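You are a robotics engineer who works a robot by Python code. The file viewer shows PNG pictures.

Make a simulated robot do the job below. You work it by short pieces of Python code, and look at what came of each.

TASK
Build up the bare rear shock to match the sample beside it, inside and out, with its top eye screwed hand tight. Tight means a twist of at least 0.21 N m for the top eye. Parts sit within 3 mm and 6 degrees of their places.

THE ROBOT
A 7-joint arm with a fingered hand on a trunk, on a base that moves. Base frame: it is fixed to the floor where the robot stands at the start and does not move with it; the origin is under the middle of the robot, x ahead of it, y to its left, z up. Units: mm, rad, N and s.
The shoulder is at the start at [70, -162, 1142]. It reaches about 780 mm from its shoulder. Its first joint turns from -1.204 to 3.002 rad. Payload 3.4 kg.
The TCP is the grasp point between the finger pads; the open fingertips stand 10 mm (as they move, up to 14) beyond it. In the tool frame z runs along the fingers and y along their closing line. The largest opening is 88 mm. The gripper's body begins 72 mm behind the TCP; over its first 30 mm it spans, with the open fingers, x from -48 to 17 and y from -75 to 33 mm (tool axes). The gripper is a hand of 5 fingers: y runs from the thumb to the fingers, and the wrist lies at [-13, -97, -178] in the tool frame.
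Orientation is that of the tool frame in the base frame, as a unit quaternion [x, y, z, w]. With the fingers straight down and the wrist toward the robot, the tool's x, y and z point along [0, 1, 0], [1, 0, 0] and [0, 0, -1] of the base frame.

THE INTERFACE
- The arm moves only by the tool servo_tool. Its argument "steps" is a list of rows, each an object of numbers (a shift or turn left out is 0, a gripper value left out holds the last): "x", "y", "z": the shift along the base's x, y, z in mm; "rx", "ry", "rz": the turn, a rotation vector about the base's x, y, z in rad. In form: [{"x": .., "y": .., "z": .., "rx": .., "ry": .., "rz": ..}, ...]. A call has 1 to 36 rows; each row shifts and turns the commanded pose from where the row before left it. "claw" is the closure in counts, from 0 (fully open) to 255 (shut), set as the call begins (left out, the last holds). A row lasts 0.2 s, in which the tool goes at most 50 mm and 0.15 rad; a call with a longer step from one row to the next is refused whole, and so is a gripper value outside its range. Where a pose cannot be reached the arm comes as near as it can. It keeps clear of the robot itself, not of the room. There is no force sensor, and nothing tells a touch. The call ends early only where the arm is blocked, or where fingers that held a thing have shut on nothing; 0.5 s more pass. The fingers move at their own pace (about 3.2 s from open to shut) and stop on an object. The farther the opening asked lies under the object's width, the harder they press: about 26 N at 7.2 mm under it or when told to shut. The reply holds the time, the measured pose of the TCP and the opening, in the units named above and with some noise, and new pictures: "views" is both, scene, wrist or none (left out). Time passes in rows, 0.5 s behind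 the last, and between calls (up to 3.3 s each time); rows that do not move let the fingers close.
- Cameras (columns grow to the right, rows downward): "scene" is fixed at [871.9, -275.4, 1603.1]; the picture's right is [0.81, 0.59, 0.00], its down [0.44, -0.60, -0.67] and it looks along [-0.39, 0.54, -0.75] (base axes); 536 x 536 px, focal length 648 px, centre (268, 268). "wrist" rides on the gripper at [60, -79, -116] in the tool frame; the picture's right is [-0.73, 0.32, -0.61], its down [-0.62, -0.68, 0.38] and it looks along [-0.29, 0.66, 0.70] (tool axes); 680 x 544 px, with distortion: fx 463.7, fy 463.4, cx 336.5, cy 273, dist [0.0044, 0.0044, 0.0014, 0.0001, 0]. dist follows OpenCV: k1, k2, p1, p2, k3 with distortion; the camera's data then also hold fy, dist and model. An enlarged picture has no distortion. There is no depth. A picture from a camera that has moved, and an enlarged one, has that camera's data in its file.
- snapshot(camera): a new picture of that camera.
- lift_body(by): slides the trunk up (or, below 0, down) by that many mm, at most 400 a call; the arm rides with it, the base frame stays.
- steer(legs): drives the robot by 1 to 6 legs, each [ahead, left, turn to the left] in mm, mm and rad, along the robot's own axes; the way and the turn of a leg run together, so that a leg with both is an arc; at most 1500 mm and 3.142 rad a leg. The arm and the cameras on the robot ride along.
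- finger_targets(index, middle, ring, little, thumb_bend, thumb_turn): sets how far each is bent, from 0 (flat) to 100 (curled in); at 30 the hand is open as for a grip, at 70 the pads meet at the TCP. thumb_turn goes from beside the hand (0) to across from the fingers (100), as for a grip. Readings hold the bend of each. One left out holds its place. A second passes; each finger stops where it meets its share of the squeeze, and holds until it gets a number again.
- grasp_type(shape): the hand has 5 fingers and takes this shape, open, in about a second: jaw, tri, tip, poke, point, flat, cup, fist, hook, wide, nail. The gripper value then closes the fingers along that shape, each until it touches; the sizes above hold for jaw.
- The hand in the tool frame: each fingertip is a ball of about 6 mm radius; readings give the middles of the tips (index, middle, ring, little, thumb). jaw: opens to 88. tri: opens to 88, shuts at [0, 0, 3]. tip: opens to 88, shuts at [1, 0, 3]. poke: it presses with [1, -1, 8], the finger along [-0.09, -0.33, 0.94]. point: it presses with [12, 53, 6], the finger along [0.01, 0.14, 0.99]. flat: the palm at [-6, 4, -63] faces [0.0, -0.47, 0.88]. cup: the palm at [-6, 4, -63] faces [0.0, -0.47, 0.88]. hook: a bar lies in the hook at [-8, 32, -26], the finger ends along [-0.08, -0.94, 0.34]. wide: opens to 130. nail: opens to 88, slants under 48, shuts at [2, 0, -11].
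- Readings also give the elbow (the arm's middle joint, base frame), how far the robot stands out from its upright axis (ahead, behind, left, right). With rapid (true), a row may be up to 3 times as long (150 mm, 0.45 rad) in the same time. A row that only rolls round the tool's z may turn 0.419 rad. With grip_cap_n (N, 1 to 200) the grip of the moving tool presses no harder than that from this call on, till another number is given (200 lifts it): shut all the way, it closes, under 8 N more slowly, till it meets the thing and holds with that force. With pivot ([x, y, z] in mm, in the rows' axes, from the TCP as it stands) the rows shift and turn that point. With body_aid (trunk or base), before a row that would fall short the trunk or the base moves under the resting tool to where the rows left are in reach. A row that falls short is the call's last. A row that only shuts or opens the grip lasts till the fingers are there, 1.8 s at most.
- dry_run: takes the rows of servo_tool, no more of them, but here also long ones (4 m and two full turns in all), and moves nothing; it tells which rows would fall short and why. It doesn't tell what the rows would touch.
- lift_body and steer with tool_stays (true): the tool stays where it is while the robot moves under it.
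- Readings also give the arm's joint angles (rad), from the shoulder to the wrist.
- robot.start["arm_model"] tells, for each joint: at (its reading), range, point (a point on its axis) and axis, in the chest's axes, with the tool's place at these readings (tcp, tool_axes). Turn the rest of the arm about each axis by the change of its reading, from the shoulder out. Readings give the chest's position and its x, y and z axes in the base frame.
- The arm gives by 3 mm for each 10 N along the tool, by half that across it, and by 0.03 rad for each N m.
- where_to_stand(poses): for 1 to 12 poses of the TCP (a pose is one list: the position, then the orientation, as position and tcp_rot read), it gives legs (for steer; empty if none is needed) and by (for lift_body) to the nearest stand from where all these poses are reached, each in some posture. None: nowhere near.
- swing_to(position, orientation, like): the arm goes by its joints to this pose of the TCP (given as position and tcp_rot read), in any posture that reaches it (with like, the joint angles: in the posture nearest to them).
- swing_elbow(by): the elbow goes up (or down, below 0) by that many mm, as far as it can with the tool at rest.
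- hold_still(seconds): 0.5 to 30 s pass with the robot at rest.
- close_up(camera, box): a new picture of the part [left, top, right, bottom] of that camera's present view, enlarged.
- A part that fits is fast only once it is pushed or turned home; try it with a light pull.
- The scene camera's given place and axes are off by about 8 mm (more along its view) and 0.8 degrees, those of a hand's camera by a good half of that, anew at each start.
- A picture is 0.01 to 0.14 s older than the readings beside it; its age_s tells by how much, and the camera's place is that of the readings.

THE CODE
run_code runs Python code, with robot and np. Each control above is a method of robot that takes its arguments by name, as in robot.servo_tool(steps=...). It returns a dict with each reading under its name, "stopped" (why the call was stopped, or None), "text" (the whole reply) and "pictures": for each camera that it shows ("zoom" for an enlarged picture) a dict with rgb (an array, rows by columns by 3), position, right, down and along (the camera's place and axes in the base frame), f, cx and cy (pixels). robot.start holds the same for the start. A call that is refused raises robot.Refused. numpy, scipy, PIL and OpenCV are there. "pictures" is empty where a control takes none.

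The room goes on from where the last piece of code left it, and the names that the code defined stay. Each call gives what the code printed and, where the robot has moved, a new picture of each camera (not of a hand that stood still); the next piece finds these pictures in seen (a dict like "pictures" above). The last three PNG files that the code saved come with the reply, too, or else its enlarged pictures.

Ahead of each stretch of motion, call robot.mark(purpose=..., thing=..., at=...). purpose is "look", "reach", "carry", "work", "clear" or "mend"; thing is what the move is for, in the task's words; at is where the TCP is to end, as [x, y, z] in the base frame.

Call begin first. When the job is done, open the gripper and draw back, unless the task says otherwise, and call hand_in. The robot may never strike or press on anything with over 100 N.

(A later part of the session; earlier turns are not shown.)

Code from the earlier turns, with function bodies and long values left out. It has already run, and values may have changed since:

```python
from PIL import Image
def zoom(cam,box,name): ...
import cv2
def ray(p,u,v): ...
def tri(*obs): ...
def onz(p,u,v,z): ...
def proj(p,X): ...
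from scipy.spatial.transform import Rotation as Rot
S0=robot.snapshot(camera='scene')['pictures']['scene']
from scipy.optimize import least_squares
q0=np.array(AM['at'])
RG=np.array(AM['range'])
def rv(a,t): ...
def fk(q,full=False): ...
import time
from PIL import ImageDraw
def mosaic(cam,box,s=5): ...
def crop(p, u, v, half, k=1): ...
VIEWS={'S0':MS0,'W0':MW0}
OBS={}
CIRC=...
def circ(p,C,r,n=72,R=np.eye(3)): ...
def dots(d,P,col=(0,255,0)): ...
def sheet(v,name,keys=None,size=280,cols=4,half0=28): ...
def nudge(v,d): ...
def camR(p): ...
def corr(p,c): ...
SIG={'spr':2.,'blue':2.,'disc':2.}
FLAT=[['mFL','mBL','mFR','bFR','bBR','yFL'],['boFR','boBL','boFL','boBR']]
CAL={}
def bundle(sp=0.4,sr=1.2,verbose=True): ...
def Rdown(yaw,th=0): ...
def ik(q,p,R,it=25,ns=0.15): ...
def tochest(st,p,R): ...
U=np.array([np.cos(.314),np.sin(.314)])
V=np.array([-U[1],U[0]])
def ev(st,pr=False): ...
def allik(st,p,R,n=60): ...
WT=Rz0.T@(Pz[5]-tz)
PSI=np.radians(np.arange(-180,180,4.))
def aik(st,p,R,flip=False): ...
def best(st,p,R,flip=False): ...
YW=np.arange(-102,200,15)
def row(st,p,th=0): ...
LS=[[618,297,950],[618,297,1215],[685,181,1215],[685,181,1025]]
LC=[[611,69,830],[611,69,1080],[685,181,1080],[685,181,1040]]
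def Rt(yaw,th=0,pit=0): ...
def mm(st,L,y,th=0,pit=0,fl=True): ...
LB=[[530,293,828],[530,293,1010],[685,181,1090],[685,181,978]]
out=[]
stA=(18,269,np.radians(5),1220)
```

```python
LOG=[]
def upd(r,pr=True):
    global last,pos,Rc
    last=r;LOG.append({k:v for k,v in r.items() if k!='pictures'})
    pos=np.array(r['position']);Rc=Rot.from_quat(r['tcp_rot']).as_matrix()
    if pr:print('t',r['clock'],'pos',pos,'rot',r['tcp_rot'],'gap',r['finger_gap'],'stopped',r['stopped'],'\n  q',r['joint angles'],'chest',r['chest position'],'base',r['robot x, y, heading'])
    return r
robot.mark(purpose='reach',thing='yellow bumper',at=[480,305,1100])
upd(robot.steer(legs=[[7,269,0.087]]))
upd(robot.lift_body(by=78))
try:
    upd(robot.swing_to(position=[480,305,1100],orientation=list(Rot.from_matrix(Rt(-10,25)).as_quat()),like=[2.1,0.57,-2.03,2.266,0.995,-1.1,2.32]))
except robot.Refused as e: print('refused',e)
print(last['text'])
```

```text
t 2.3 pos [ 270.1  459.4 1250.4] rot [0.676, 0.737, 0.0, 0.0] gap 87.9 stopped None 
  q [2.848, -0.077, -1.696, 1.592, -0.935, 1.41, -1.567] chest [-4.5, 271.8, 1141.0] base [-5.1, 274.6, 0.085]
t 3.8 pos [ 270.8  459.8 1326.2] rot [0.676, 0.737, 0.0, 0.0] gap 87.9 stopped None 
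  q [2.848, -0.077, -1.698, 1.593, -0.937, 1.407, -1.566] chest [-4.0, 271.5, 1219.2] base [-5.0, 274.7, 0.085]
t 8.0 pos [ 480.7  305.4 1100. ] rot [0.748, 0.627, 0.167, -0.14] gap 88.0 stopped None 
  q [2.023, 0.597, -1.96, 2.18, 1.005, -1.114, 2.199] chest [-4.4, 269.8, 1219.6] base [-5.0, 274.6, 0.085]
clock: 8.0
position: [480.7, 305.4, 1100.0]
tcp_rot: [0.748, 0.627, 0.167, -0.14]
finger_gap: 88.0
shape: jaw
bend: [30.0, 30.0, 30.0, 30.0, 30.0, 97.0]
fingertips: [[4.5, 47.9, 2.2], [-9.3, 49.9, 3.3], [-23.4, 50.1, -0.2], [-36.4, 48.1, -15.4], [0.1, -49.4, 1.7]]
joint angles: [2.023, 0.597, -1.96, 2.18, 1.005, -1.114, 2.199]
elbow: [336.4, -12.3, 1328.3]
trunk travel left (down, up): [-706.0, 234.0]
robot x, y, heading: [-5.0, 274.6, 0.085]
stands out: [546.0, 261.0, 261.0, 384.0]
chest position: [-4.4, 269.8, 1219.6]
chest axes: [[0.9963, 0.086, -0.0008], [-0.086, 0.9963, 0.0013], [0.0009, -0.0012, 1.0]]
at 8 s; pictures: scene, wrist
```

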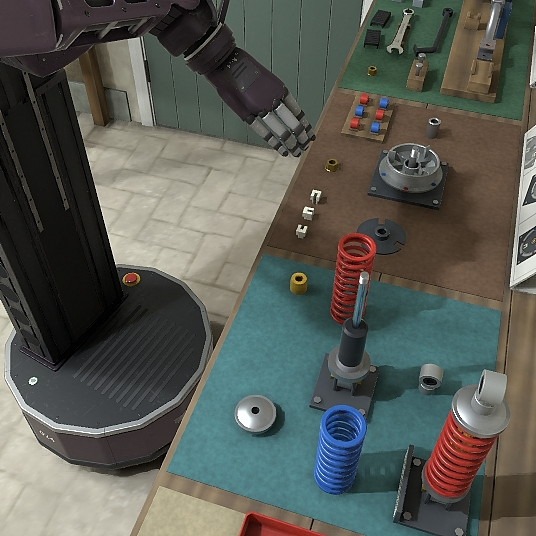

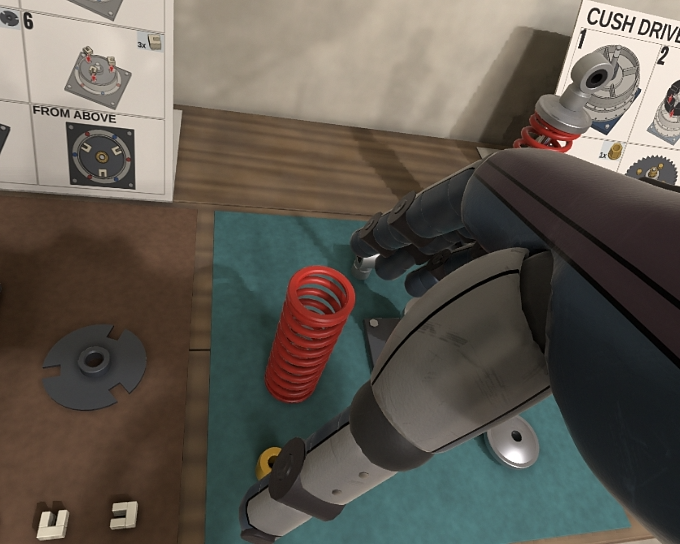

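```python
CIRC.update({'bump':(834,[6.7,12]),'cap':(833,[5.7]),'spr':(958,[21.3,25]),'rod':(1054,[3.75]),'blue':(944,[21.3,25]),'disc':(824,[7.2,12.2])})
POSE={'W0':(np.array(robot.start['position']),robot.start['tcp_rot'])}
def addview(v,M,keys):
    VIEWS[v]=M;c=corr(M,CAL['W'] if v[0]=='W' else CAL['S'])
    OBS[v]={k:proj(c,CAL['P'][k])[0] for k in keys};POSE[v]=(pos.copy(),last['tcp_rot'])
MW1=mosaic('wrist',[0,0,680,544],4)
addview('W1',MW1,['mBL','bBR','mFR','yFL','disc','spr','cap','boBL','bump'])
sheet('W1','a.png',half0=35)
def tips(): return pos+np.array(last['fingertips'])@Rc.T
def zat(cam,X,half=45,view=None):
    p=corr(view or (S0 if cam=='scene' else robot.snapshot(camera='wrist')['pictures']['wrist']),CAL['S' if cam=='scene' else 'W'])
    u,v=proj(p,X)[0];hx=half*(1 if cam=='scene' else 1.25);Wd,Hd=(536,536) if cam=='scene' else (680,544)
    u=np.clip(u,hx,Wd-hx);v=np.clip(v,half,Hd-half)
    return robot.close_up(camera=cam,box=[int(u-hx),int(v-half),int(u+hx),int(v+half)])['pictures']['zoom']
def big(p,k=2):
    q=dict(p);q['rgb']=cv2.resize(p['rgb'],None,fx=k,fy=k,interpolation=cv2.INTER_CUBIC);q['f']=p['f']*k;q['cx']=p['cx']*k;q['cy']=p['cy']*k
    if 'fy' in q:q['fy']=p['fy']*k
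    return q
def ball(d,c,X,r,col=(0,255,0)):
    n=X-c['position'];n/=np.linalg.norm(n);a=np.cross(n,[0,0,1]);a/=np.linalg.norm(a)
    dots(d,circ(c,X,r,36,np.c_[a,np.cross(n,a),n]),col)
ZT1=zat('scene',pos,50);c=big(corr(ZT1,CAL['S']));I=Image.fromarray(c['rgb']);d=ImageDraw.Draw(I);TIP1=tips()
for X in TIP1:ball(d,c,X,6)
I.save('b.png')
```

```text
at 8 s; pictures: a.png, b.png
```

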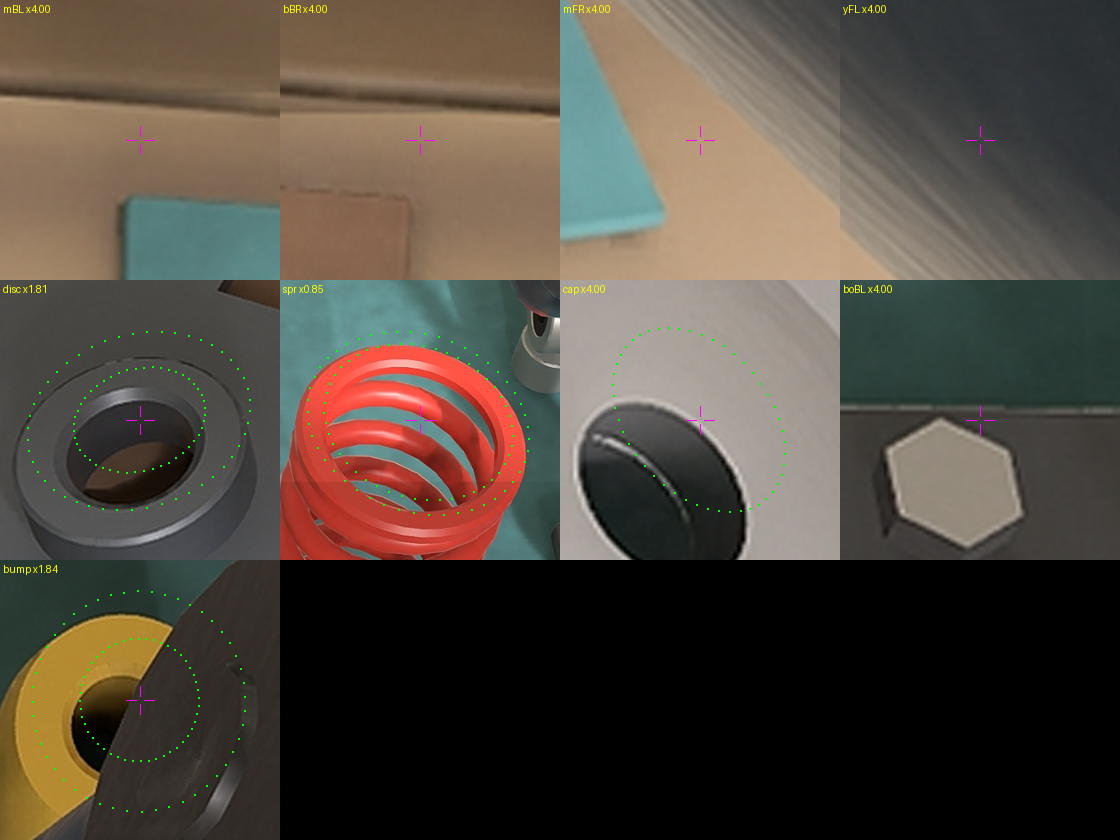

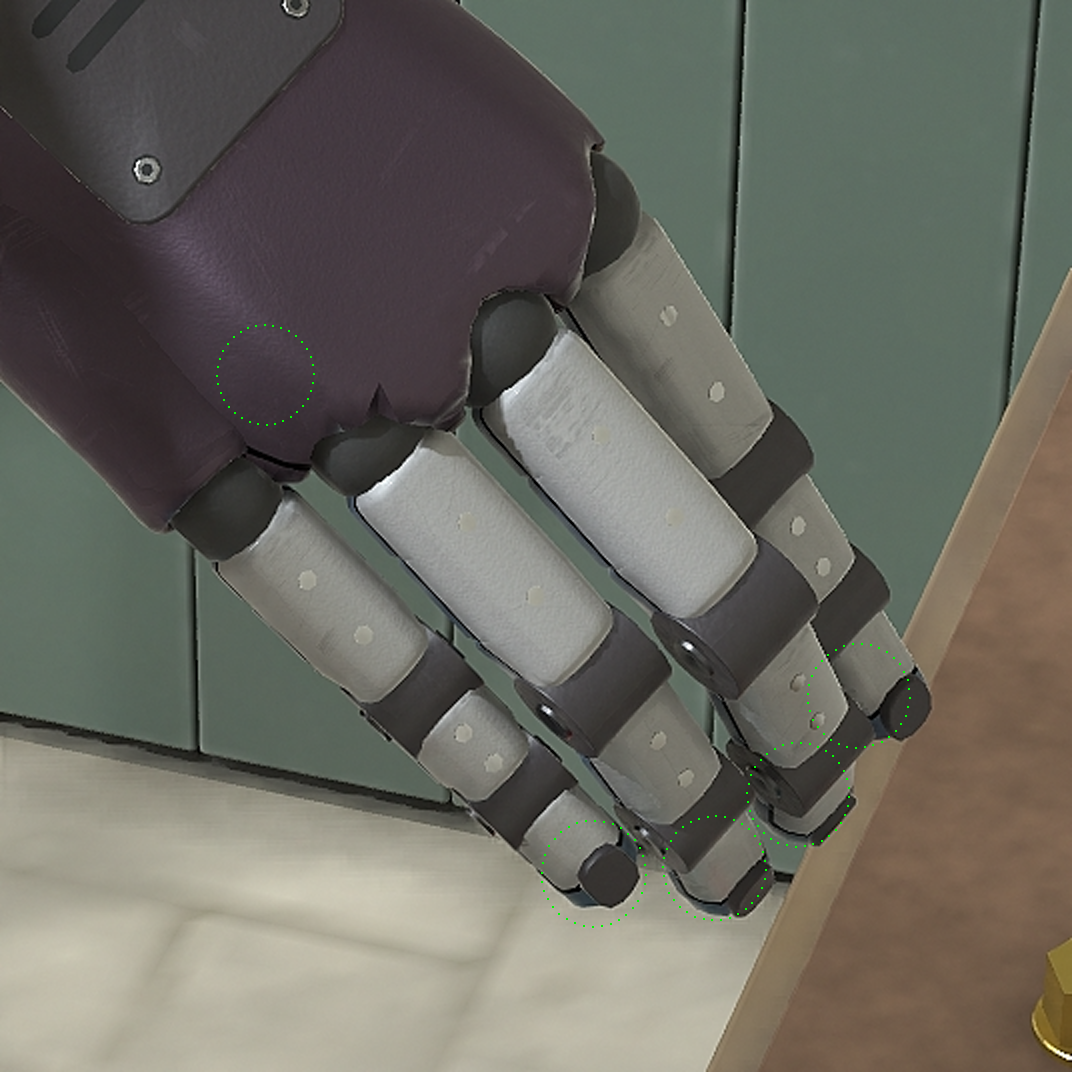

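```python
OBS['W1'].pop('yFL')
nudge('W1',dict(mBL=(-15,57,4),bBR=(-10,58,4),mFR=(-36,74,4),disc=(-9,28,1.81),spr=(-4,14,.85),cap=(-36,72,4),boBL=(-25,63,4),bump=(-17,23,1.84)))
bundle(sp=0.6,sr=1.5)
upd(robot.grasp_type(shape='tri'));print(last['fingertips'],last['bend'])
```

```text
chi2 21.433661935934307 dof 38
S [ 7.242 -3.001  5.789 -7.588  3.408  0.889] [3.445 3.584 3.055 0.989 2.747 2.399]
W [-2.533  2.545  1.226 -2.236 -5.084  0.53 ] [1.817 2.825 3.495 2.211 2.546 2.682]
W0 [ 0.004  0.282  0.117 -1.151 -0.624  0.845]
W1 [-0.079 -0.207 -0.099  1.078  0.376 -0.824]
bBR [804.5 465.1 802.4] [3.7 2.3 4. ] {'S0': 0.1, 'W0': 0.3, 'W1': 0.2}
bFR [433.4 346.5 802.4] [3.6 2.  4. ] {'S0': 0.2, 'W0': 0.2}
blue [740.   68.7 937.1] [3.6 2.1 3.6] {'S0': 1.1, 'W0': 0.7}
boBL [703.2 228.9 814.4] [3.5 2.  4. ] {'S0': 0.5, 'W0': 0.1, 'W1': 0.4}
boFL [644.1 210.1 814.4] [3.5 2.  4. ] {'W0': 0.0}
boFR [666.2 141.4 814.4] [3.5 2.  4. ] {'S0': 0.3, 'W0': 0.2}
bump [529.4 299.2 826.5] [3.5 1.9 3.9] {'S0': 0.3, 'W0': 0.7, 'W1': 0.9}
cap [610.7  73.8 824.9] [3.5 2.1 3.9] {'S0': 0.5, 'W0': 0.3, 'W1': 0.6}
disc [580.6 477.  816.3] [3.6 2.2 4. ] {'S0': 1.1, 'W0': 2.3, 'W1': 1.5}
mBL [810.7 445.6 802.4] [3.7 2.3 4. ] {'S0': 0.1, 'W0': 0.4, 'W1': 0.4}
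mFL [439.4 326.9 802.4] [3.5 2.  4. ] {'S0': 0.1, 'W0': 0.1}
mFR [562.  -53.7 802.4] [3.5 2.4 4. ] {'S0': 0.3, 'W0': 0.4, 'W1': 0.2}
rod [ 684.8  186.  1048.3] [3.5 1.9 3.1] {'S0': 0.4, 'W0': 0.3}
spr [617.5 302.9 951.9] [3.5 1.9 3.4] {'S0': 0.3, 'W0': 1.4, 'W1': 1.7}
yFL [568.2 -73.2 802.4] [3.5 2.5 4. ] {'S0': 0.5, 'W0': 0.3}
t 8.9 pos [ 481.   305.1 1099.6] rot [0.747, 0.628, 0.167, -0.14] gap 86.3 stopped None 
  q [2.021, 0.599, -1.962, 2.18, 1.004, -1.112, 2.197] chest [-4.4, 269.7, 1219.6] base [-5.0, 274.6, 0.085]
[[6.8, 48.8, 1.4], [-7.1, 49.8, 3.7], [-20.4, -6.0, -44.2], [-30.8, -6.4, -45.7], [0.1, -49.4, 1.7]] [31.0, 30.0, 93.0, 92.0, 30.0, 97.0]
at 9 s; pictures: scene, wrist
```

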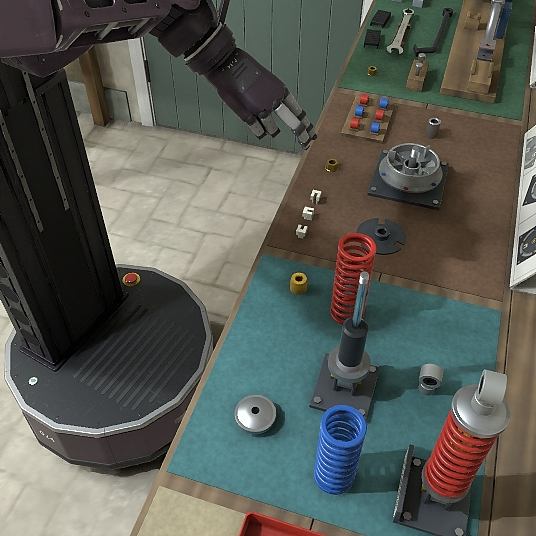

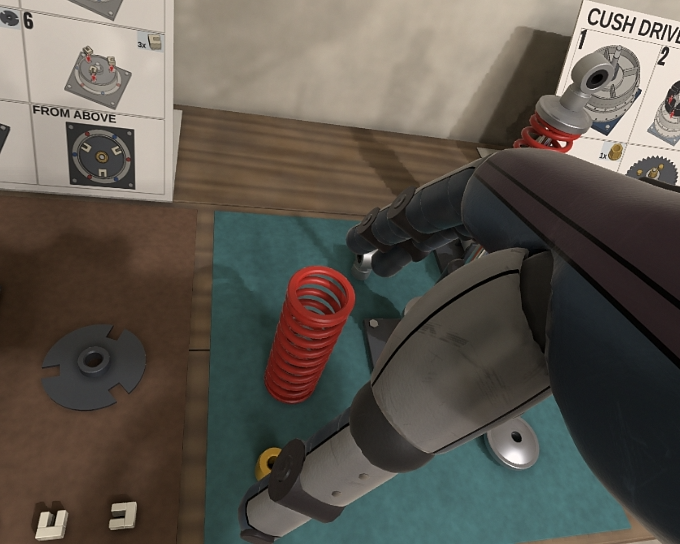

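```python
cmdp=np.array([480,305,1100.]);cmdR=Rt(-10,25)
def mkrows(path):
    rows=[];p,R=cmdp,cmdR
    for p2,R2 in path:
        d=np.array(p2)-p;w=Rot.from_matrix(R2@R.T).as_rotvec()
        rows.append(dict(zip(('x','y','z','rx','ry','rz'),map(float,np.r_[d,w]))));p,R=np.array(p2,float),R2
    return rows
def plan(wps,v=35,w=0.12,blend=0,ease=True):
    P=[cmdp]+[np.array(a[0],float) for a in wps];Rs=[cmdR]+[a[1] for a in wps]
    from scipy.spatial.transform import Slerp
    c=np.r_[0,np.cumsum([max(np.linalg.norm(P[i+1]-P[i])/v,Rot.from_matrix(Rs[i+1]@Rs[i].T).magnitude()/w,1e-6) for i in range(len(wps))])]
    n=int(np.ceil(c[-1]-1e-9))
    st=np.r_[0.35,0.7,np.ones(max(n-2,0)),0.7,0.35] if(ease and n>=2) else np.ones(max(n,1))
    s=np.clip(np.cumsum(st)/st.sum()*c[-1],0,c[-1]);sl=Slerp(c,Rot.from_matrix(Rs))
    X=np.array([np.interp(s,c,np.array(P)[:,k]) for k in range(3)]).T
    for b in range(blend):
        Y=np.r_[[cmdp],X];X[:-1]=0.25*Y[:-2]+0.5*Y[1:-1]+0.25*Y[2:]
    return list(zip(X,sl(s).as_matrix()))
def run(path,pr=True,check=True,**kw):
    global cmdp,cmdR
    rows=mkrows(path)
    if check:
        t=robot.dry_run(steps=rows)['text']
        if 'short' in t and not OKTXT(t): print('DRY:',t);raise RuntimeError('dry run')
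    r=upd(robot.servo_tool(steps=rows,**kw),pr)
    cmdp,cmdR=np.array(path[-1][0],float),path[-1][1]
    if pr:print('  err',(pos-cmdp).round(1),np.degrees(Rot.from_matrix(Rc@cmdR.T).as_rotvec()).round(2))
    if r['stopped']: print(r['text']);raise RuntimeError('stopped')
    return r
def claw(mm_): return int(round(255*(1-mm_/88)))
RB=Rt(-10,25)
path=plan([([526,297,872],RB)])
print(len(path),robot.dry_run(steps=mkrows(path)))
run(path,check=False,claw=claw(52));print(last['fingertips'],last['bend'])
```

```text
9 {'stopped': None, 'text': 'every row is in reach\nfingertips at the last pose, as now bent (base frame): [[576.0, 296.0, 873.0], [574.0, 283.0, 866.0], [514.0, 261.0, 903.0], [511.0, 252.0, 901.0], [477.0, 306.0, 871.0]]', 'every row is in reach': '', 'fingertips at the last pose, as now bent (base frame)': [[576.0, 296.0, 873.0], [574.0, 283.0, 866.0], [514.0, 261.0, 903.0], [511.0, 252.0, 901.0], [477.0, 306.0, 871.0]], 'pictures': {}}
t 11.9 pos [527.4 296.6 871.4] rot [0.747, 0.628, 0.167, -0.14] gap 52.4 stopped None 
  q [1.464, 0.492, -2.133, 1.784, 0.37, -0.888, 2.384] chest [-4.2, 269.8, 1219.4] base [-5.0, 274.6, 0.085]
  err [ 1.4 -0.4 -0.6] [ 0.17 -0.06  0.1 ]
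[[7.2, 32.2, 4.5], [-7.0, 32.3, 2.8], [-20.5, -5.7, -46.2], [-30.2, -6.9, -51.7], [0.8, -32.0, 2.6]] [46.0, 47.0, 95.0, 96.0, 46.0, 100.0]
at 12 s; pictures: scene, wrist
```

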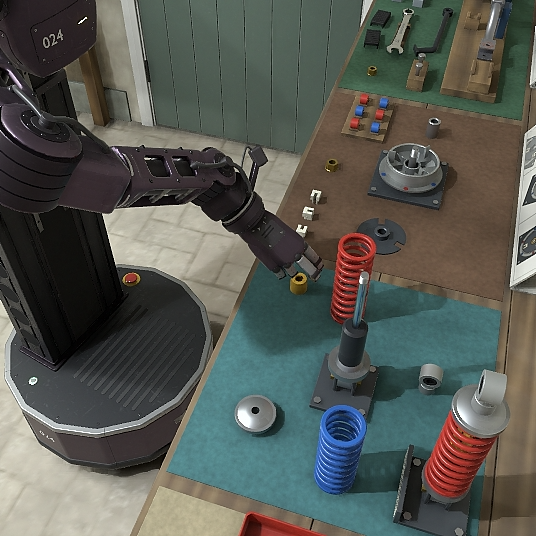

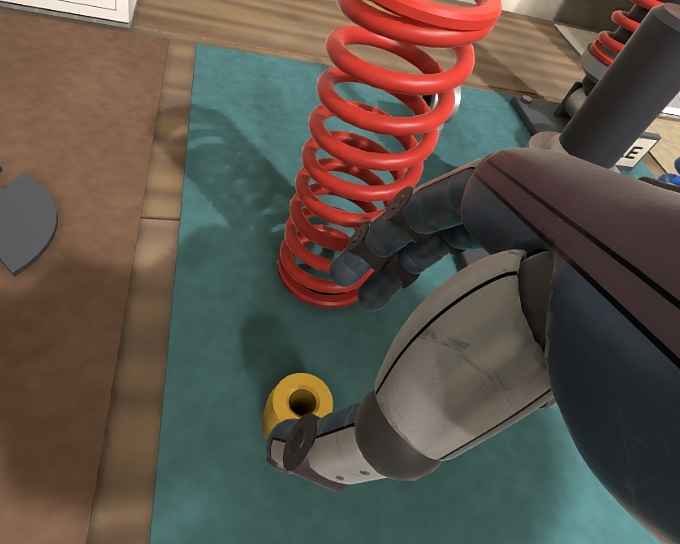

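```python
def OKTXT(t): return t.startswith('every row is in reach')
from scipy.ndimage import map_coordinates,gaussian_filter1d
def edges(c,C,r,w=6,arc=None,R=np.eye(3),n=90):
    P=circ(c,C,r,n,R);T=np.roll(P,-1,0)-np.roll(P,1,0);N=np.c_[T[:,1],-T[:,0]];N/=np.linalg.norm(N,axis=1)[:,None]
    s=np.arange(-w,w+.01,0.25);Q=P[:,None]+s[None,:,None]*N[:,None]
    pr=np.stack([map_coordinates(c['rgb'][...,k].astype(np.float32),[Q[...,1]-.5,Q[...,0]-.5],order=1,mode='nearest') for k in range(3)],-1)
    g=np.linalg.norm(gaussian_filter1d(pr,3,axis=1,order=1,mode='nearest'),axis=-1);i=g.argmax(1)
    ok=(i>1)&(i<len(s)-2)&(g.max(1)>0.8)
    if arc is not None:
        a=np.degrees(np.arctan2(*(P-proj(c,C)[0]).T[::-1]));ok&=((a-arc[0])%360)<((arc[1]-arc[0])%360)
    return Q[np.arange(n),i][ok]
def cdist(c,C,r,E,R=np.eye(3)):
    D=((E[:,0]-c['cx'])/c['f'])[:,None]*c['right']+((E[:,1]-c['cy'])/c['f'])[:,None]*c['down']+c['along']
    nn=R[:,2];X=c['position']+D*(((C-c['position'])@nn)/(D@nn))[:,None]
    return np.linalg.norm(X-C,axis=1)-r
def fitc(c,C,r,w=8,arc=None,free=True,it=3):
    C=np.array(C,float)
    for k in range(it):
        E=edges(c,C,r,max(3,w/(k+1)),arc)
        s=least_squares(lambda x:np.r_[cdist(c,np.r_[x[:2],C[2]],x[2] if free else r,E),0.001*(x[2]-r)],np.r_[C[:2],r],loss='cauchy',f_scale=0.08)
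        C[:2]=s.x[:2];r=s.x[2] if free else r
    return C,r,float(np.median(np.abs(s.fun))),len(E)
MW2=mosaic('wrist',[0,0,680,544],4)
OBS['W0']['sBL']=np.array([752.5,297])*2;FLAT[1].append('sBL')
CAL['P']['sBL']=onz(CAL['cams']['W0'],*OBS['W0']['sBL'],814.4)
CAL['P']['dn']=tri((CAL['cams']['W0'],55*2,249*2),(CAL['cams']['W1'],42*4,381*4))[0]
addview('W2',MW2,['mBL','bBR','bump','sBL'])
for v in VIEWS:
    c=corr(VIEWS[v],CAL[v[0]])
    for k,r in(('bump',12),('cap',5.7),('spr',21.3)):
        if k in OBS[v] and k!='spr':
            f=fitc(c,onz(c,*OBS[v][k],CAL['P'][k][2]),r,w=5 if v!='W2' else 25,arc=(120,290) if(v,k)==('W1','bump') else None)
            new=proj(c,f[0])[0];print(v,k,f,new-OBS[v][k]);OBS[v][k]=new
sheet('W2','a.png',half0=35);sheet('W0','b.png',['sBL'],cols=1)
ZT2=zat('scene',pos,45);c=big(corr(ZT2,CAL['S']));I=Image.fromarray(c['rgb']);d=ImageDraw.Draw(I);TIP2=tips()
for X in TIP2:ball(d,c,X,6)
I.save('c.png')
```

```text
S0 bump (array([529.419, 299.345, 826.464]), np.float64(12.03548138326042), 0.006857492678991051, 89) [ 0.598 -0.057]
S0 cap (array([610.851,  73.81 , 824.95 ]), np.float64(5.5360850088123215), 0.0013280792345460313, 90) [-0.129  0.345]
W0 bump (array([529.98 , 299.462, 826.464]), np.float64(12.03296284456459), 0.002890764053836037, 90) [ 0.17  -0.712]
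W0 cap (array([611.692,  73.996, 824.95 ]), np.float64(5.5487390258927825), 0.0016749917245357793, 90) [-0.535  0.223]
W1 bump (array([529.119, 299.44 , 826.464]), np.float64(11.986538679627204), 0.0016467167088372037, 42) [-0.609 -0.245]
W1 cap (array([609.791,  74.182, 824.95 ]), np.float64(5.537485722113078), 0.0005162365534756574, 90) [-0.265  0.082]
W2 bump (array([528.516, 301.195, 826.464]), np.float64(12.069810048795802), 0.016246734098579907, 76) [-21.077   2.849]
at 12 s; pictures: a.png, b.png, c.png
```

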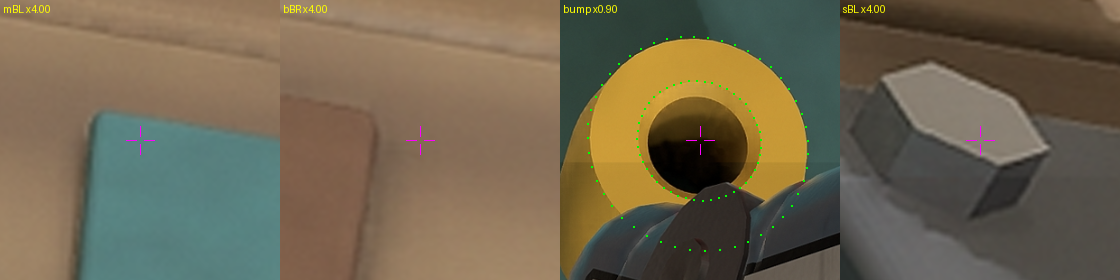

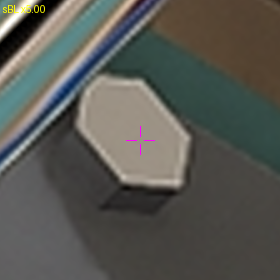

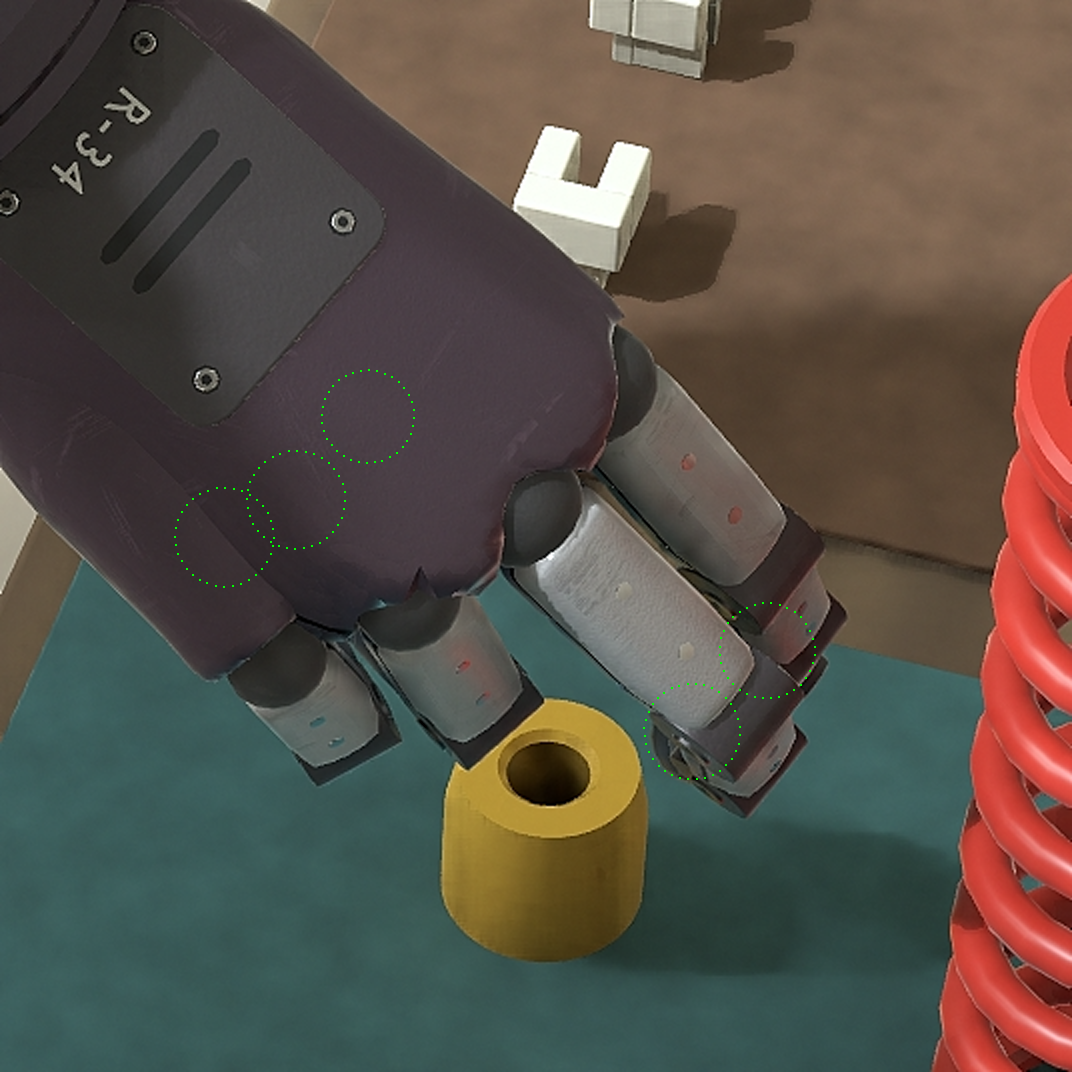

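```python
nudge('W2',dict(mBL=(-44,-28,4),bBR=(-46,-27,4),sBL=(-16,-26,4)));nudge('W0',dict(sBL=(-7,-9,5)))
SIG.update(bump=0.5,cap=0.5,mBL=1.5,bBR=1.5,mFR=1.5,mFL=1.5,bFR=1.5,yFL=1.5)
bundle(sp=0.6,sr=1.5)
def fit3(c,C,r,w=8,arc=None,tilt=False,it=4,R=np.eye(3)):
    C=np.array(C,float);R=R.copy()
    for k in range(it):
        E=edges(c,C,r,max(3,w/(k+1)),arc,R,n=180)
        f=lambda x:(Rot.from_rotvec([x[3]/50,x[4]/50,0]).as_matrix()@R if tilt else R)
        s=least_squares(lambda x:np.r_[cdist(c,x[:3],r,E,f(x)),1e-3*x[3:]],np.r_[C,0,0],loss='cauchy',f_scale=0.1 if k==0 else 0.04)
        C=s.x[:3];R=f(s.x)
    return C,R,float(np.median(np.abs(s.fun))),len(E)
def show(c,items,name,X=None,half=None,size=900):
    if X is not None:
        u,v=proj(c,X)[0];h=half*c['f']/((np.array(X)-c['position'])@c['along']);c=crop(c,u,v,h,size/2/h)
    I=Image.fromarray(c['rgb']);d=ImageDraw.Draw(I)
    for it in items: dots(d,circ(c,it[0],it[1],72,it[2] if len(it)>2 else np.eye(3)))
    if name:I.save(name)
    return I
P=CAL['P'];cS=CAL['cams']['S0'];cW=CAL['cams']['W0'];ZT=P['mFL'][2];Z=np.array([0,0,1.])
for c in(cS,cW):
    f=fitc(c,P['bump'],12);print('bump',f)
    print(' base',fitc(c,[*P['bump'][:2],ZT],13.7,w=10,arc=(20,170)))
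rod=P['rod']
def pair(items,X,half,name,cams=None,size=620):
    cams=cams or (cS,cW);im=Image.new('RGB',(size*len(cams),size))
    for i,c in enumerate(cams):im.paste(show(c,items,None,X,half,size),(size*i,0))
    im.save(name)
pair([(P['bump'],12),(np.r_[P['bump'][:2],ZT],14)],P['bump']-12*Z,28,'a.png')
pair([(rod,3.75),(rod-96*Z,13),(rod-99*Z,16),(rod-165*Z,29),(rod-159*Z,18.5)],rod-110*Z,85,'b.png')
pair([(P['cap'],5.55),(P['cap']-7*Z,24),(P['cap']-8*Z,28.5),(P['cap']-17*Z,28.5)],P['cap']-10*Z,38,'c.png')
```

```text
chi2 26.517891467938274 dof 46
S [ 5.726 -5.367  8.286 -7.593  5.36   1.515] [3.257 3.34  2.458 1.261 2.472 2.228]
W [-1.056  0.598  0.908 -4.332 -7.485  1.675] [1.694 2.598 3.462 1.871 1.864 2.415]
W0 [-0.064  0.091  0.291 -0.476 -0.715  0.85 ]
W1 [-0.596 -0.222 -0.724  0.937  0.282 -0.314]
W2 [ 0.628  0.148  0.446 -0.717 -0.006 -0.437]
bBR [803.4 465.4 804.9] [3.6 1.8 3. ] {'S0': 0.1, 'W0': 0.3, 'W1': 0.2, 'W2': 0.1}
bFR [433.5 347.5 804.9] [3.6 1.8 3. ] {'S0': 0.3, 'W0': 0.3}
blue [738.4  70.1 939.2] [3.5 2.  2.8] {'S0': 1.2, 'W0': 0.8}
boBL [702.1 229.9 816.9] [3.5 1.8 3. ] {'S0': 0.5, 'W0': 0.1, 'W1': 0.5}
boFL [643.2 211.2 816.9] [3.5 1.8 3. ] {'W0': 0.0}
boFR [665.  142.7 816.9] [3.4 1.9 3. ] {'S0': 0.3, 'W0': 0.2}
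bump [529.1 300.2 829.2] [3.5 1.8 2.9] {'S0': 0.1, 'W0': 0.2, 'W1': 0.2, 'W2': 0.2}
cap [609.7  75.4 827.3] [3.4 1.9 2.9] {'S0': 0.2, 'W0': 0.1, 'W1': 0.1}
disc [580.3 477.5 818.9] [3.6 1.7 3. ] {'S0': 1.5, 'W0': 2.9, 'W1': 1.7}
mBL [809.6 446.  804.9] [3.6 1.8 3. ] {'S0': 0.2, 'W0': 0.5, 'W1': 0.4, 'W2': 0.4}
mFL [439.5 328.  804.9] [3.5 1.8 3. ] {'S0': 0.2, 'W0': 0.2}
mFR [561.  -51.5 804.9] [3.5 2.2 3. ] {'S0': 0.6, 'W0': 0.6, 'W1': 0.7}
rod [ 683.6  186.7 1050.4] [3.4 1.8 2.6] {'S0': 0.5, 'W0': 0.4}
sBL [876.4 159.9 816.9] [3.6 2.  3. ] {'W0': 0.1, 'W2': 0.1}
spr [616.9 303.3 954.5] [3.5 1.7 2.7] {'S0': 0.0, 'W0': 1.7, 'W1': 2.1}
yFL [567.1 -71.  804.9] [3.5 2.2 3. ] {'S0': 0.6, 'W0': 0.4}
bump (array([529.127, 300.176, 829.153]), np.float64(11.991863042229589), 0.004844130433128591, 89)
 base (array([528.906, 300.463, 804.931]), np.float64(13.576229676121564), 0.030118267185900827, 35)
bump (array([529.095, 300.115, 829.153]), np.float64(11.98454462741579), 0.002373646521418138, 90)
 base (array([529.151, 300.043, 804.931]), np.float64(13.396124044012849), 0.021441929949046923, 36)
at 12 s; pictures: a.png, b.png, c.png
```

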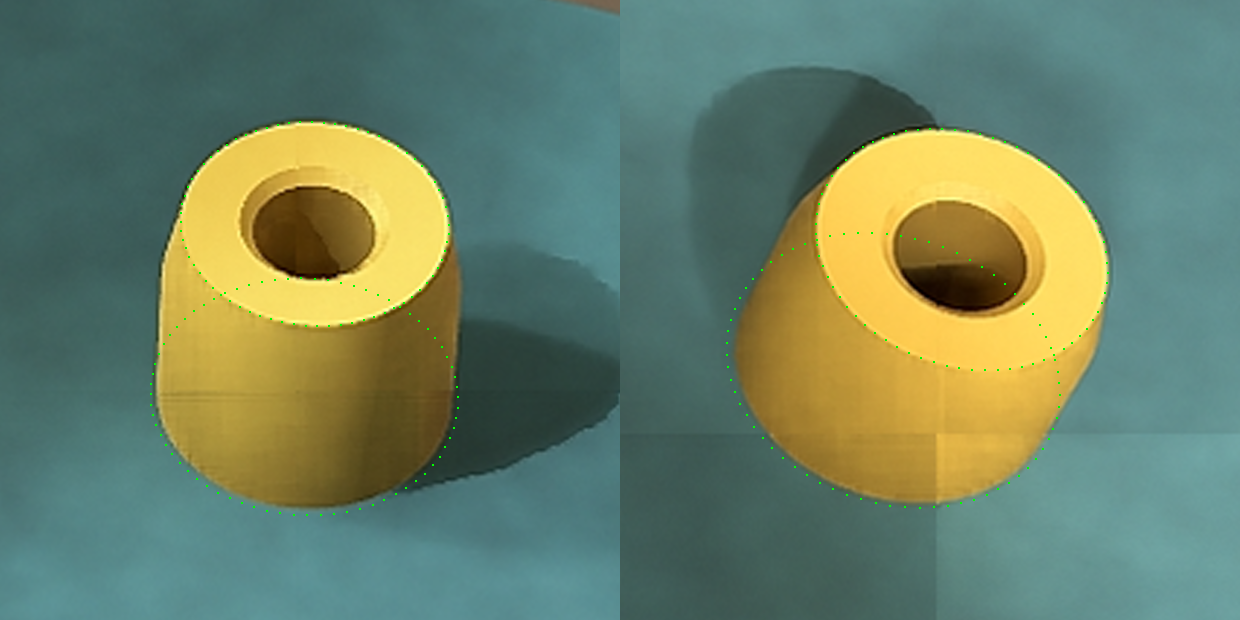

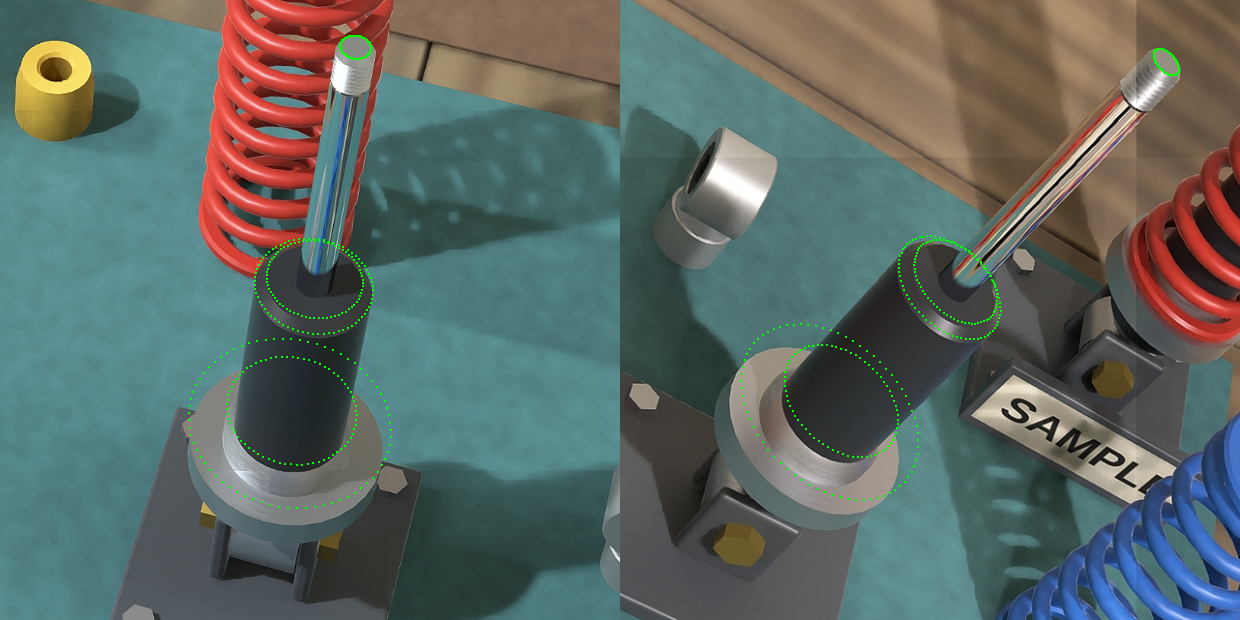

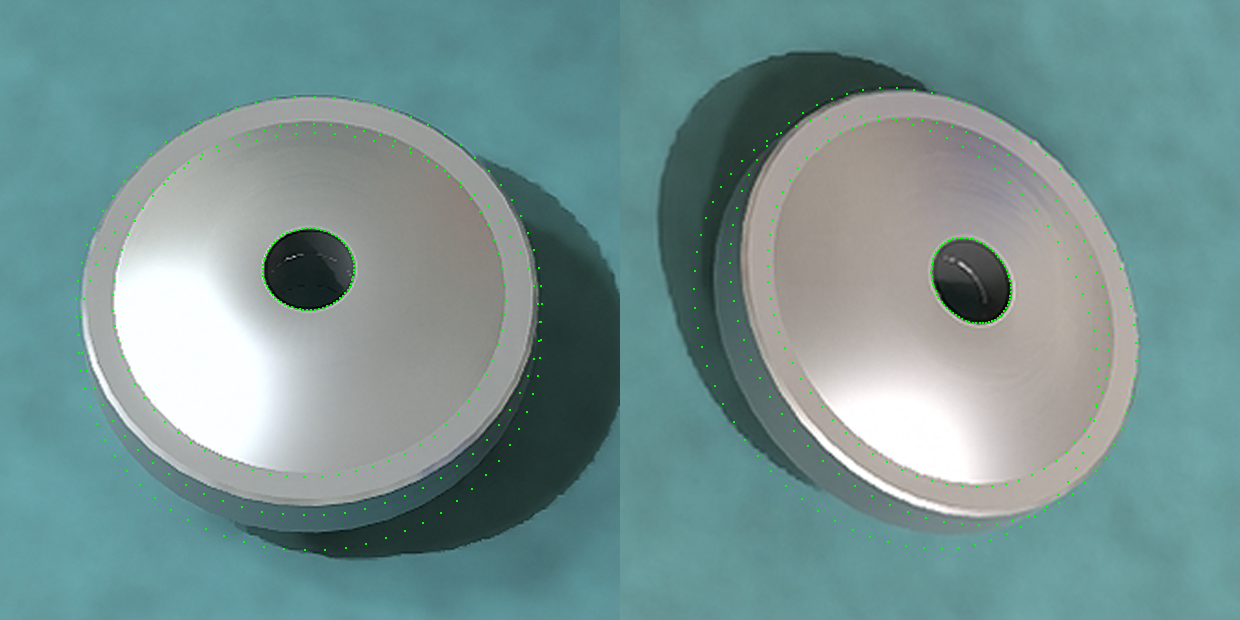

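```python
def handim(M,T,name,X,half,size=900):
    c=corr(M,CAL['W']);u,v=proj(c,X)[0];h=half*c['f']/((np.array(X)-c['position'])@c['along']);c=crop(c,u,v,h,size/2/h)
    c['rgb']=(255*(c['rgb']/255.)**0.7).astype(np.uint8)
    I=Image.fromarray(c['rgb']);d=ImageDraw.Draw(I)
    for X in T:ball(d,c,X,6)
    I.save(name);print(proj(c,T).round());return c
c1=handim(MW1,TIP1[[0,1,2,4]],'a.png',POSE['W1'][0]+RB@[0,-10,0],58,1100)
c2=handim(MW2,TIP2[[0,1,4]],'b.png',POSE['W2'][0]+RB@[0,-5,0],45,1100)
```

```text
[[666. 173.]
 [736. 230.]
 [824. 283.]
 [381. 932.]]
[[595. 202.]
 [712. 284.]
 [398. 856.]]
at 12 s; pictures: a.png, b.png
```

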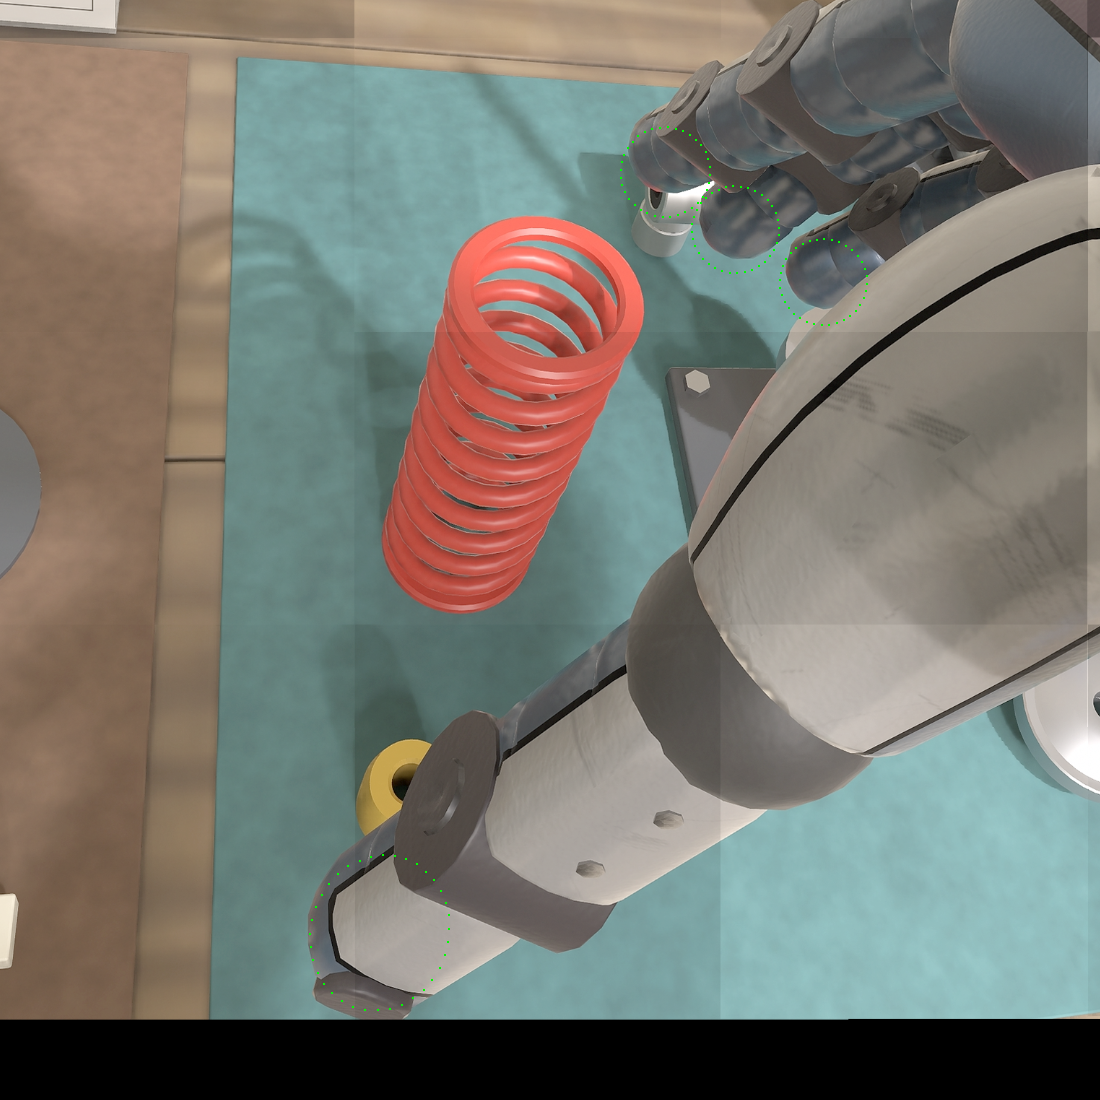

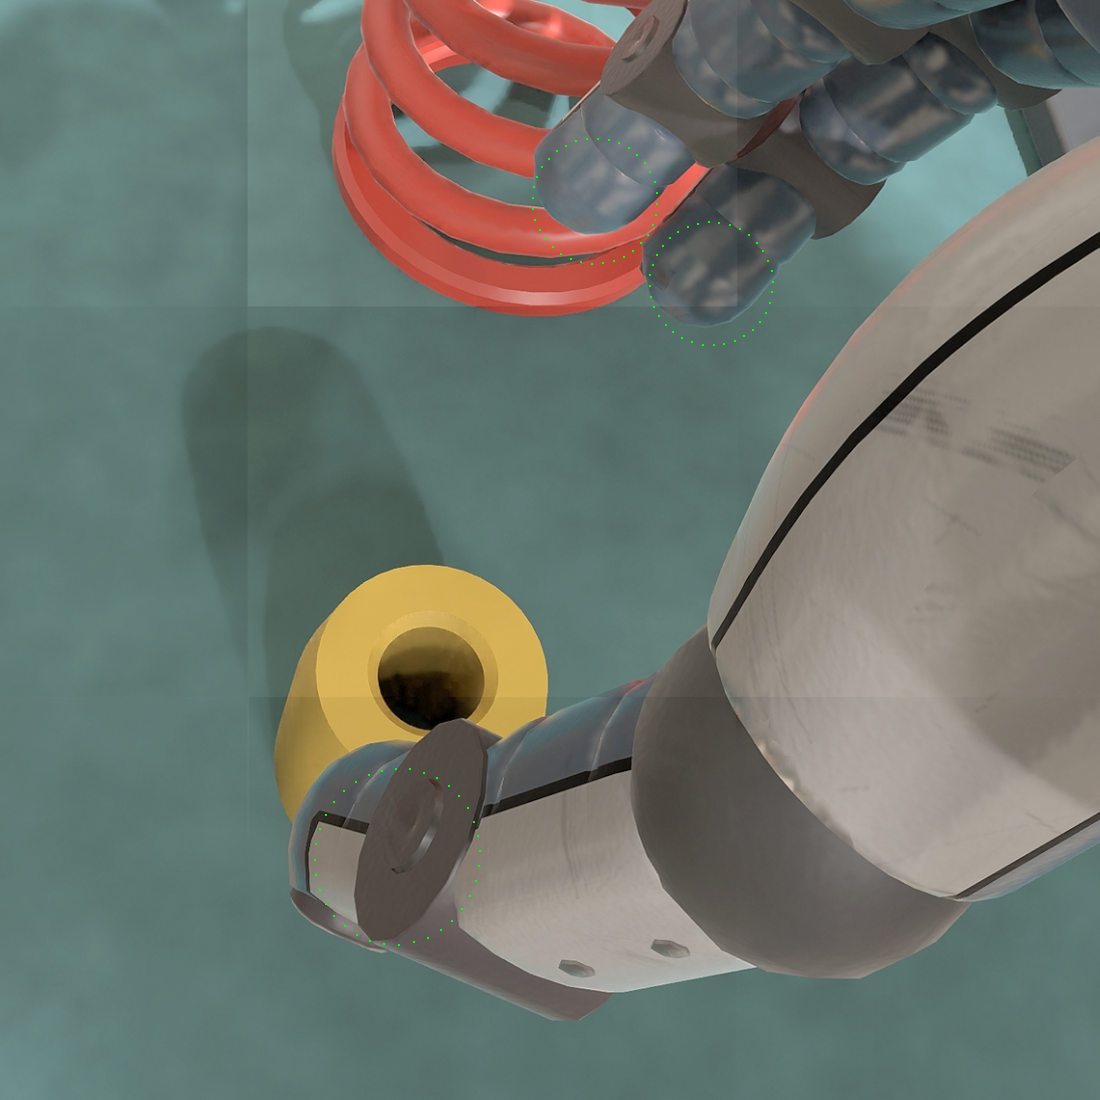

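```python
def rawcrop(c,M):
    q=dict(c)
    for k in('position','right','down','along'):q[k]=M[k]
    return q
KNOWN=[('W',rawcrop(c1,MW1),TIP1[[0,1,2,4]],np.array([(670,153),(742,218),(828,268),(382,925)]),1.5),
('W',rawcrop(c2,MW2),TIP2[[0,1,4]],np.array([(596,175),(708,265),(378,845)]),1.5),
('S',big(ZT1),TIP1[:4],np.array([(880,692),(803,790),(718,865),(590,860)]),2.0)]
def bundle(sp=0.6,sr=1.5,verbose=True,only=None):
    keys=sorted({k for v in OBS for k in OBS[v]});wv=[v for v in OBS if v[0]=='W']
    X0=[]
    for k in keys:
        o=[(VIEWS[v],*OBS[v][k]) for v in OBS if k in OBS[v]]
        X0.append(CAL['P'][k] if k in CAL['P'] else tri(*o)[0])
    n=12+6*len(wv)
    def un(x):
        cams={}
        for v in OBS:
            if v[0]=='S':cams[v]=corr(VIEWS[v],x[:6])
            else:
                e=x[12+6*wv.index(v):][:6].copy()
                e[:3]+=np.cross(e[3:]/1000,-np.array([-1.7,27.6,150.7]))
                cams[v]=corr(VIEWS[v],x[6:12]+e)
        return cams,dict(zip(keys,x[n:].reshape(-1,3)))
    def res(x):
        cams,P=un(x);r=[x[:3]/[7,7,10],x[3:6]/10,x[6:9]/[3.5,3.5,5],x[9:12]/7,(x[12:n].reshape(-1,6)/([sp]*3+[sr]*3)).ravel()]
        for v in OBS:
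            ks=list(OBS[v]);X=np.array([P[k] for k in ks]);e=proj(cams[v],X)-np.array([OBS[v][k] for k in ks])
            mm=((X-cams[v]['position'])@cams[v]['along'])/cams[v]['f']
            r.append((e*mm[:,None]/0.18/np.array([SIG.get(k,1.) for k in ks])[:,None]).ravel())
        for t,M,X,uv,sg in KNOWN:
            c=corr(M,x[:6] if t=='S' else x[6:12]);r.append(((proj(c,X)-uv)*(((X-c['position'])@c['along'])/c['f'])[:,None]/sg).ravel())
        for g in FLAT:
            z=np.array([P[k][2] for k in g if k in P]);r.append((z-z.mean())/0.1)
        if 'body' in P:r.append((P['body']-P['rod'])[:2]/0.1)
        return np.concatenate(r)
    s=least_squares(res,np.r_[np.zeros(n),np.ravel(X0)])
    cams,P=un(s.x);sd=np.sqrt(np.diag(np.linalg.pinv(s.jac.T@s.jac)))
    CAL.update(S=s.x[:6],W=s.x[6:12],P=P,cams=cams,e=dict(zip(wv,s.x[12:n].reshape(-1,6))))
    if verbose:
        print('chi2',2*s.cost,'dof',len(s.fun)-len(s.x));print('S',s.x[:6],sd[:6]);print('W',s.x[6:12],sd[6:12])
        for v in wv:print(v,CAL['e'][v])
        for i,k in enumerate(keys):
            if only is None or k in only:print(k,P[k].round(1),sd[n+3*i:n+3*i+3].round(1),{v:float(np.linalg.norm(proj(cams[v],P[k])[0]-OBS[v][k]).round(1)) for v in OBS if k in OBS[v]})
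bundle(only=['bump','rod','spr','cap','mFL'])
```

```text
chi2 30.930892644739718 dof 68
S [ 5.024 -4.367  9.084 -7.687  4.72   0.375] [2.309 1.393 1.91  1.256 2.356 2.021]
W [-0.867  2.51   1.459 -4.132 -8.66   0.742] [0.578 0.644 0.993 1.875 1.607 2.273]
W0 [-0.206  0.064  0.347 -0.051 -0.768  0.819]
W1 [-0.424 -0.19  -0.887  0.799  0.396 -0.325]
W2 [ 0.663  0.272  0.374 -0.798  0.055 -0.442]
bump [528.  299.5 827.5] [0.7 0.7 1.1] {'S0': 0.1, 'W0': 0.2, 'W1': 0.2, 'W2': 0.2}
cap [608.9  74.8 825.6] [1.  0.8 1.1] {'S0': 0.1, 'W0': 0.1, 'W1': 0.1}
mFL [438.3 327.2 803.2] [0.8 0.8 1.2] {'S0': 0.2, 'W0': 0.2}
rod [ 682.7  186.1 1048.9] [0.9 0.8 0.9] {'S0': 0.5, 'W0': 0.4}
spr [615.8 302.7 952.9] [0.8 0.7 1. ] {'S0': 0.1, 'W0': 1.6, 'W1': 2.0}
at 12 s; pictures: none, as the robot has not moved
```

```python
def grip(c,cap=None,n=1):
    kw={} if cap is None else dict(grip_cap_n=cap)
    r=upd(robot.servo_tool(steps=[dict(x=0.)]*n,claw=c,**kw));print('  tips',r['fingertips'],r['bend']);return r
robot.mark(purpose='reach',thing='yellow bumper',at=[527,298.5,820])
run(plan([([526.8,298.5,820],RB)],v=14),claw=claw(44));print(last['fingertips'])
grip(255,10,2)
def wz(X,half=60): return corr(zat('wrist',X,half),CAL['W'])
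cb=wz(CAL['P']['bump'],70)
f=fit3(cb,CAL['P']['bump'],12,w=25,tilt=True);print(f)
show(big(cb),[(f[0],12,f[1]),(f[0],6.6,f[1])],'a.png')
```

```text
t 13.5 pos [528.5 299.8 821.3] rot [0.747, 0.628, 0.167, -0.14] gap 43.0 stopped None 
  q [1.332, 0.445, -2.129, 1.641, 0.26, -0.836, 2.426] chest [-4.2, 269.9, 1219.8] base [-5.0, 274.6, 0.085]
  err [1.7 1.3 1.3] [ 0.17 -0.06  0.1 ]
[[6.9, 28.1, 3.4], [-6.8, 28.6, 3.5], [-20.5, -5.7, -46.2], [-30.4, -6.4, -52.1], [-0.2, -28.3, 2.6]]
t 15.4 pos [528.4 300.1 821.7] rot [0.747, 0.628, 0.167, -0.139] gap 19.6 stopped None 
  q [1.332, 0.445, -2.129, 1.642, 0.26, -0.836, 2.426] chest [-4.3, 270.0, 1219.8] base [-5.0, 274.7, 0.085]
  tips [[7.2, 14.3, 2.4], [-7.6, 15.6, 2.9], [-20.5, -5.2, -51.3], [-29.7, -8.0, -55.6], [0.2, -17.8, 3.2]] [62.0, 61.0, 98.0, 99.0, 60.0, 100.0]
(array([526.723, 300.311, 827.547]), array([[ 0.999,  0.   ,  0.034],
       [ 0.   ,  1.   , -0.011],
       [-0.034,  0.011,  0.999]]), 0.01734165744212568, 178)
at 15 s; pictures: scene, wrist, a.png
```

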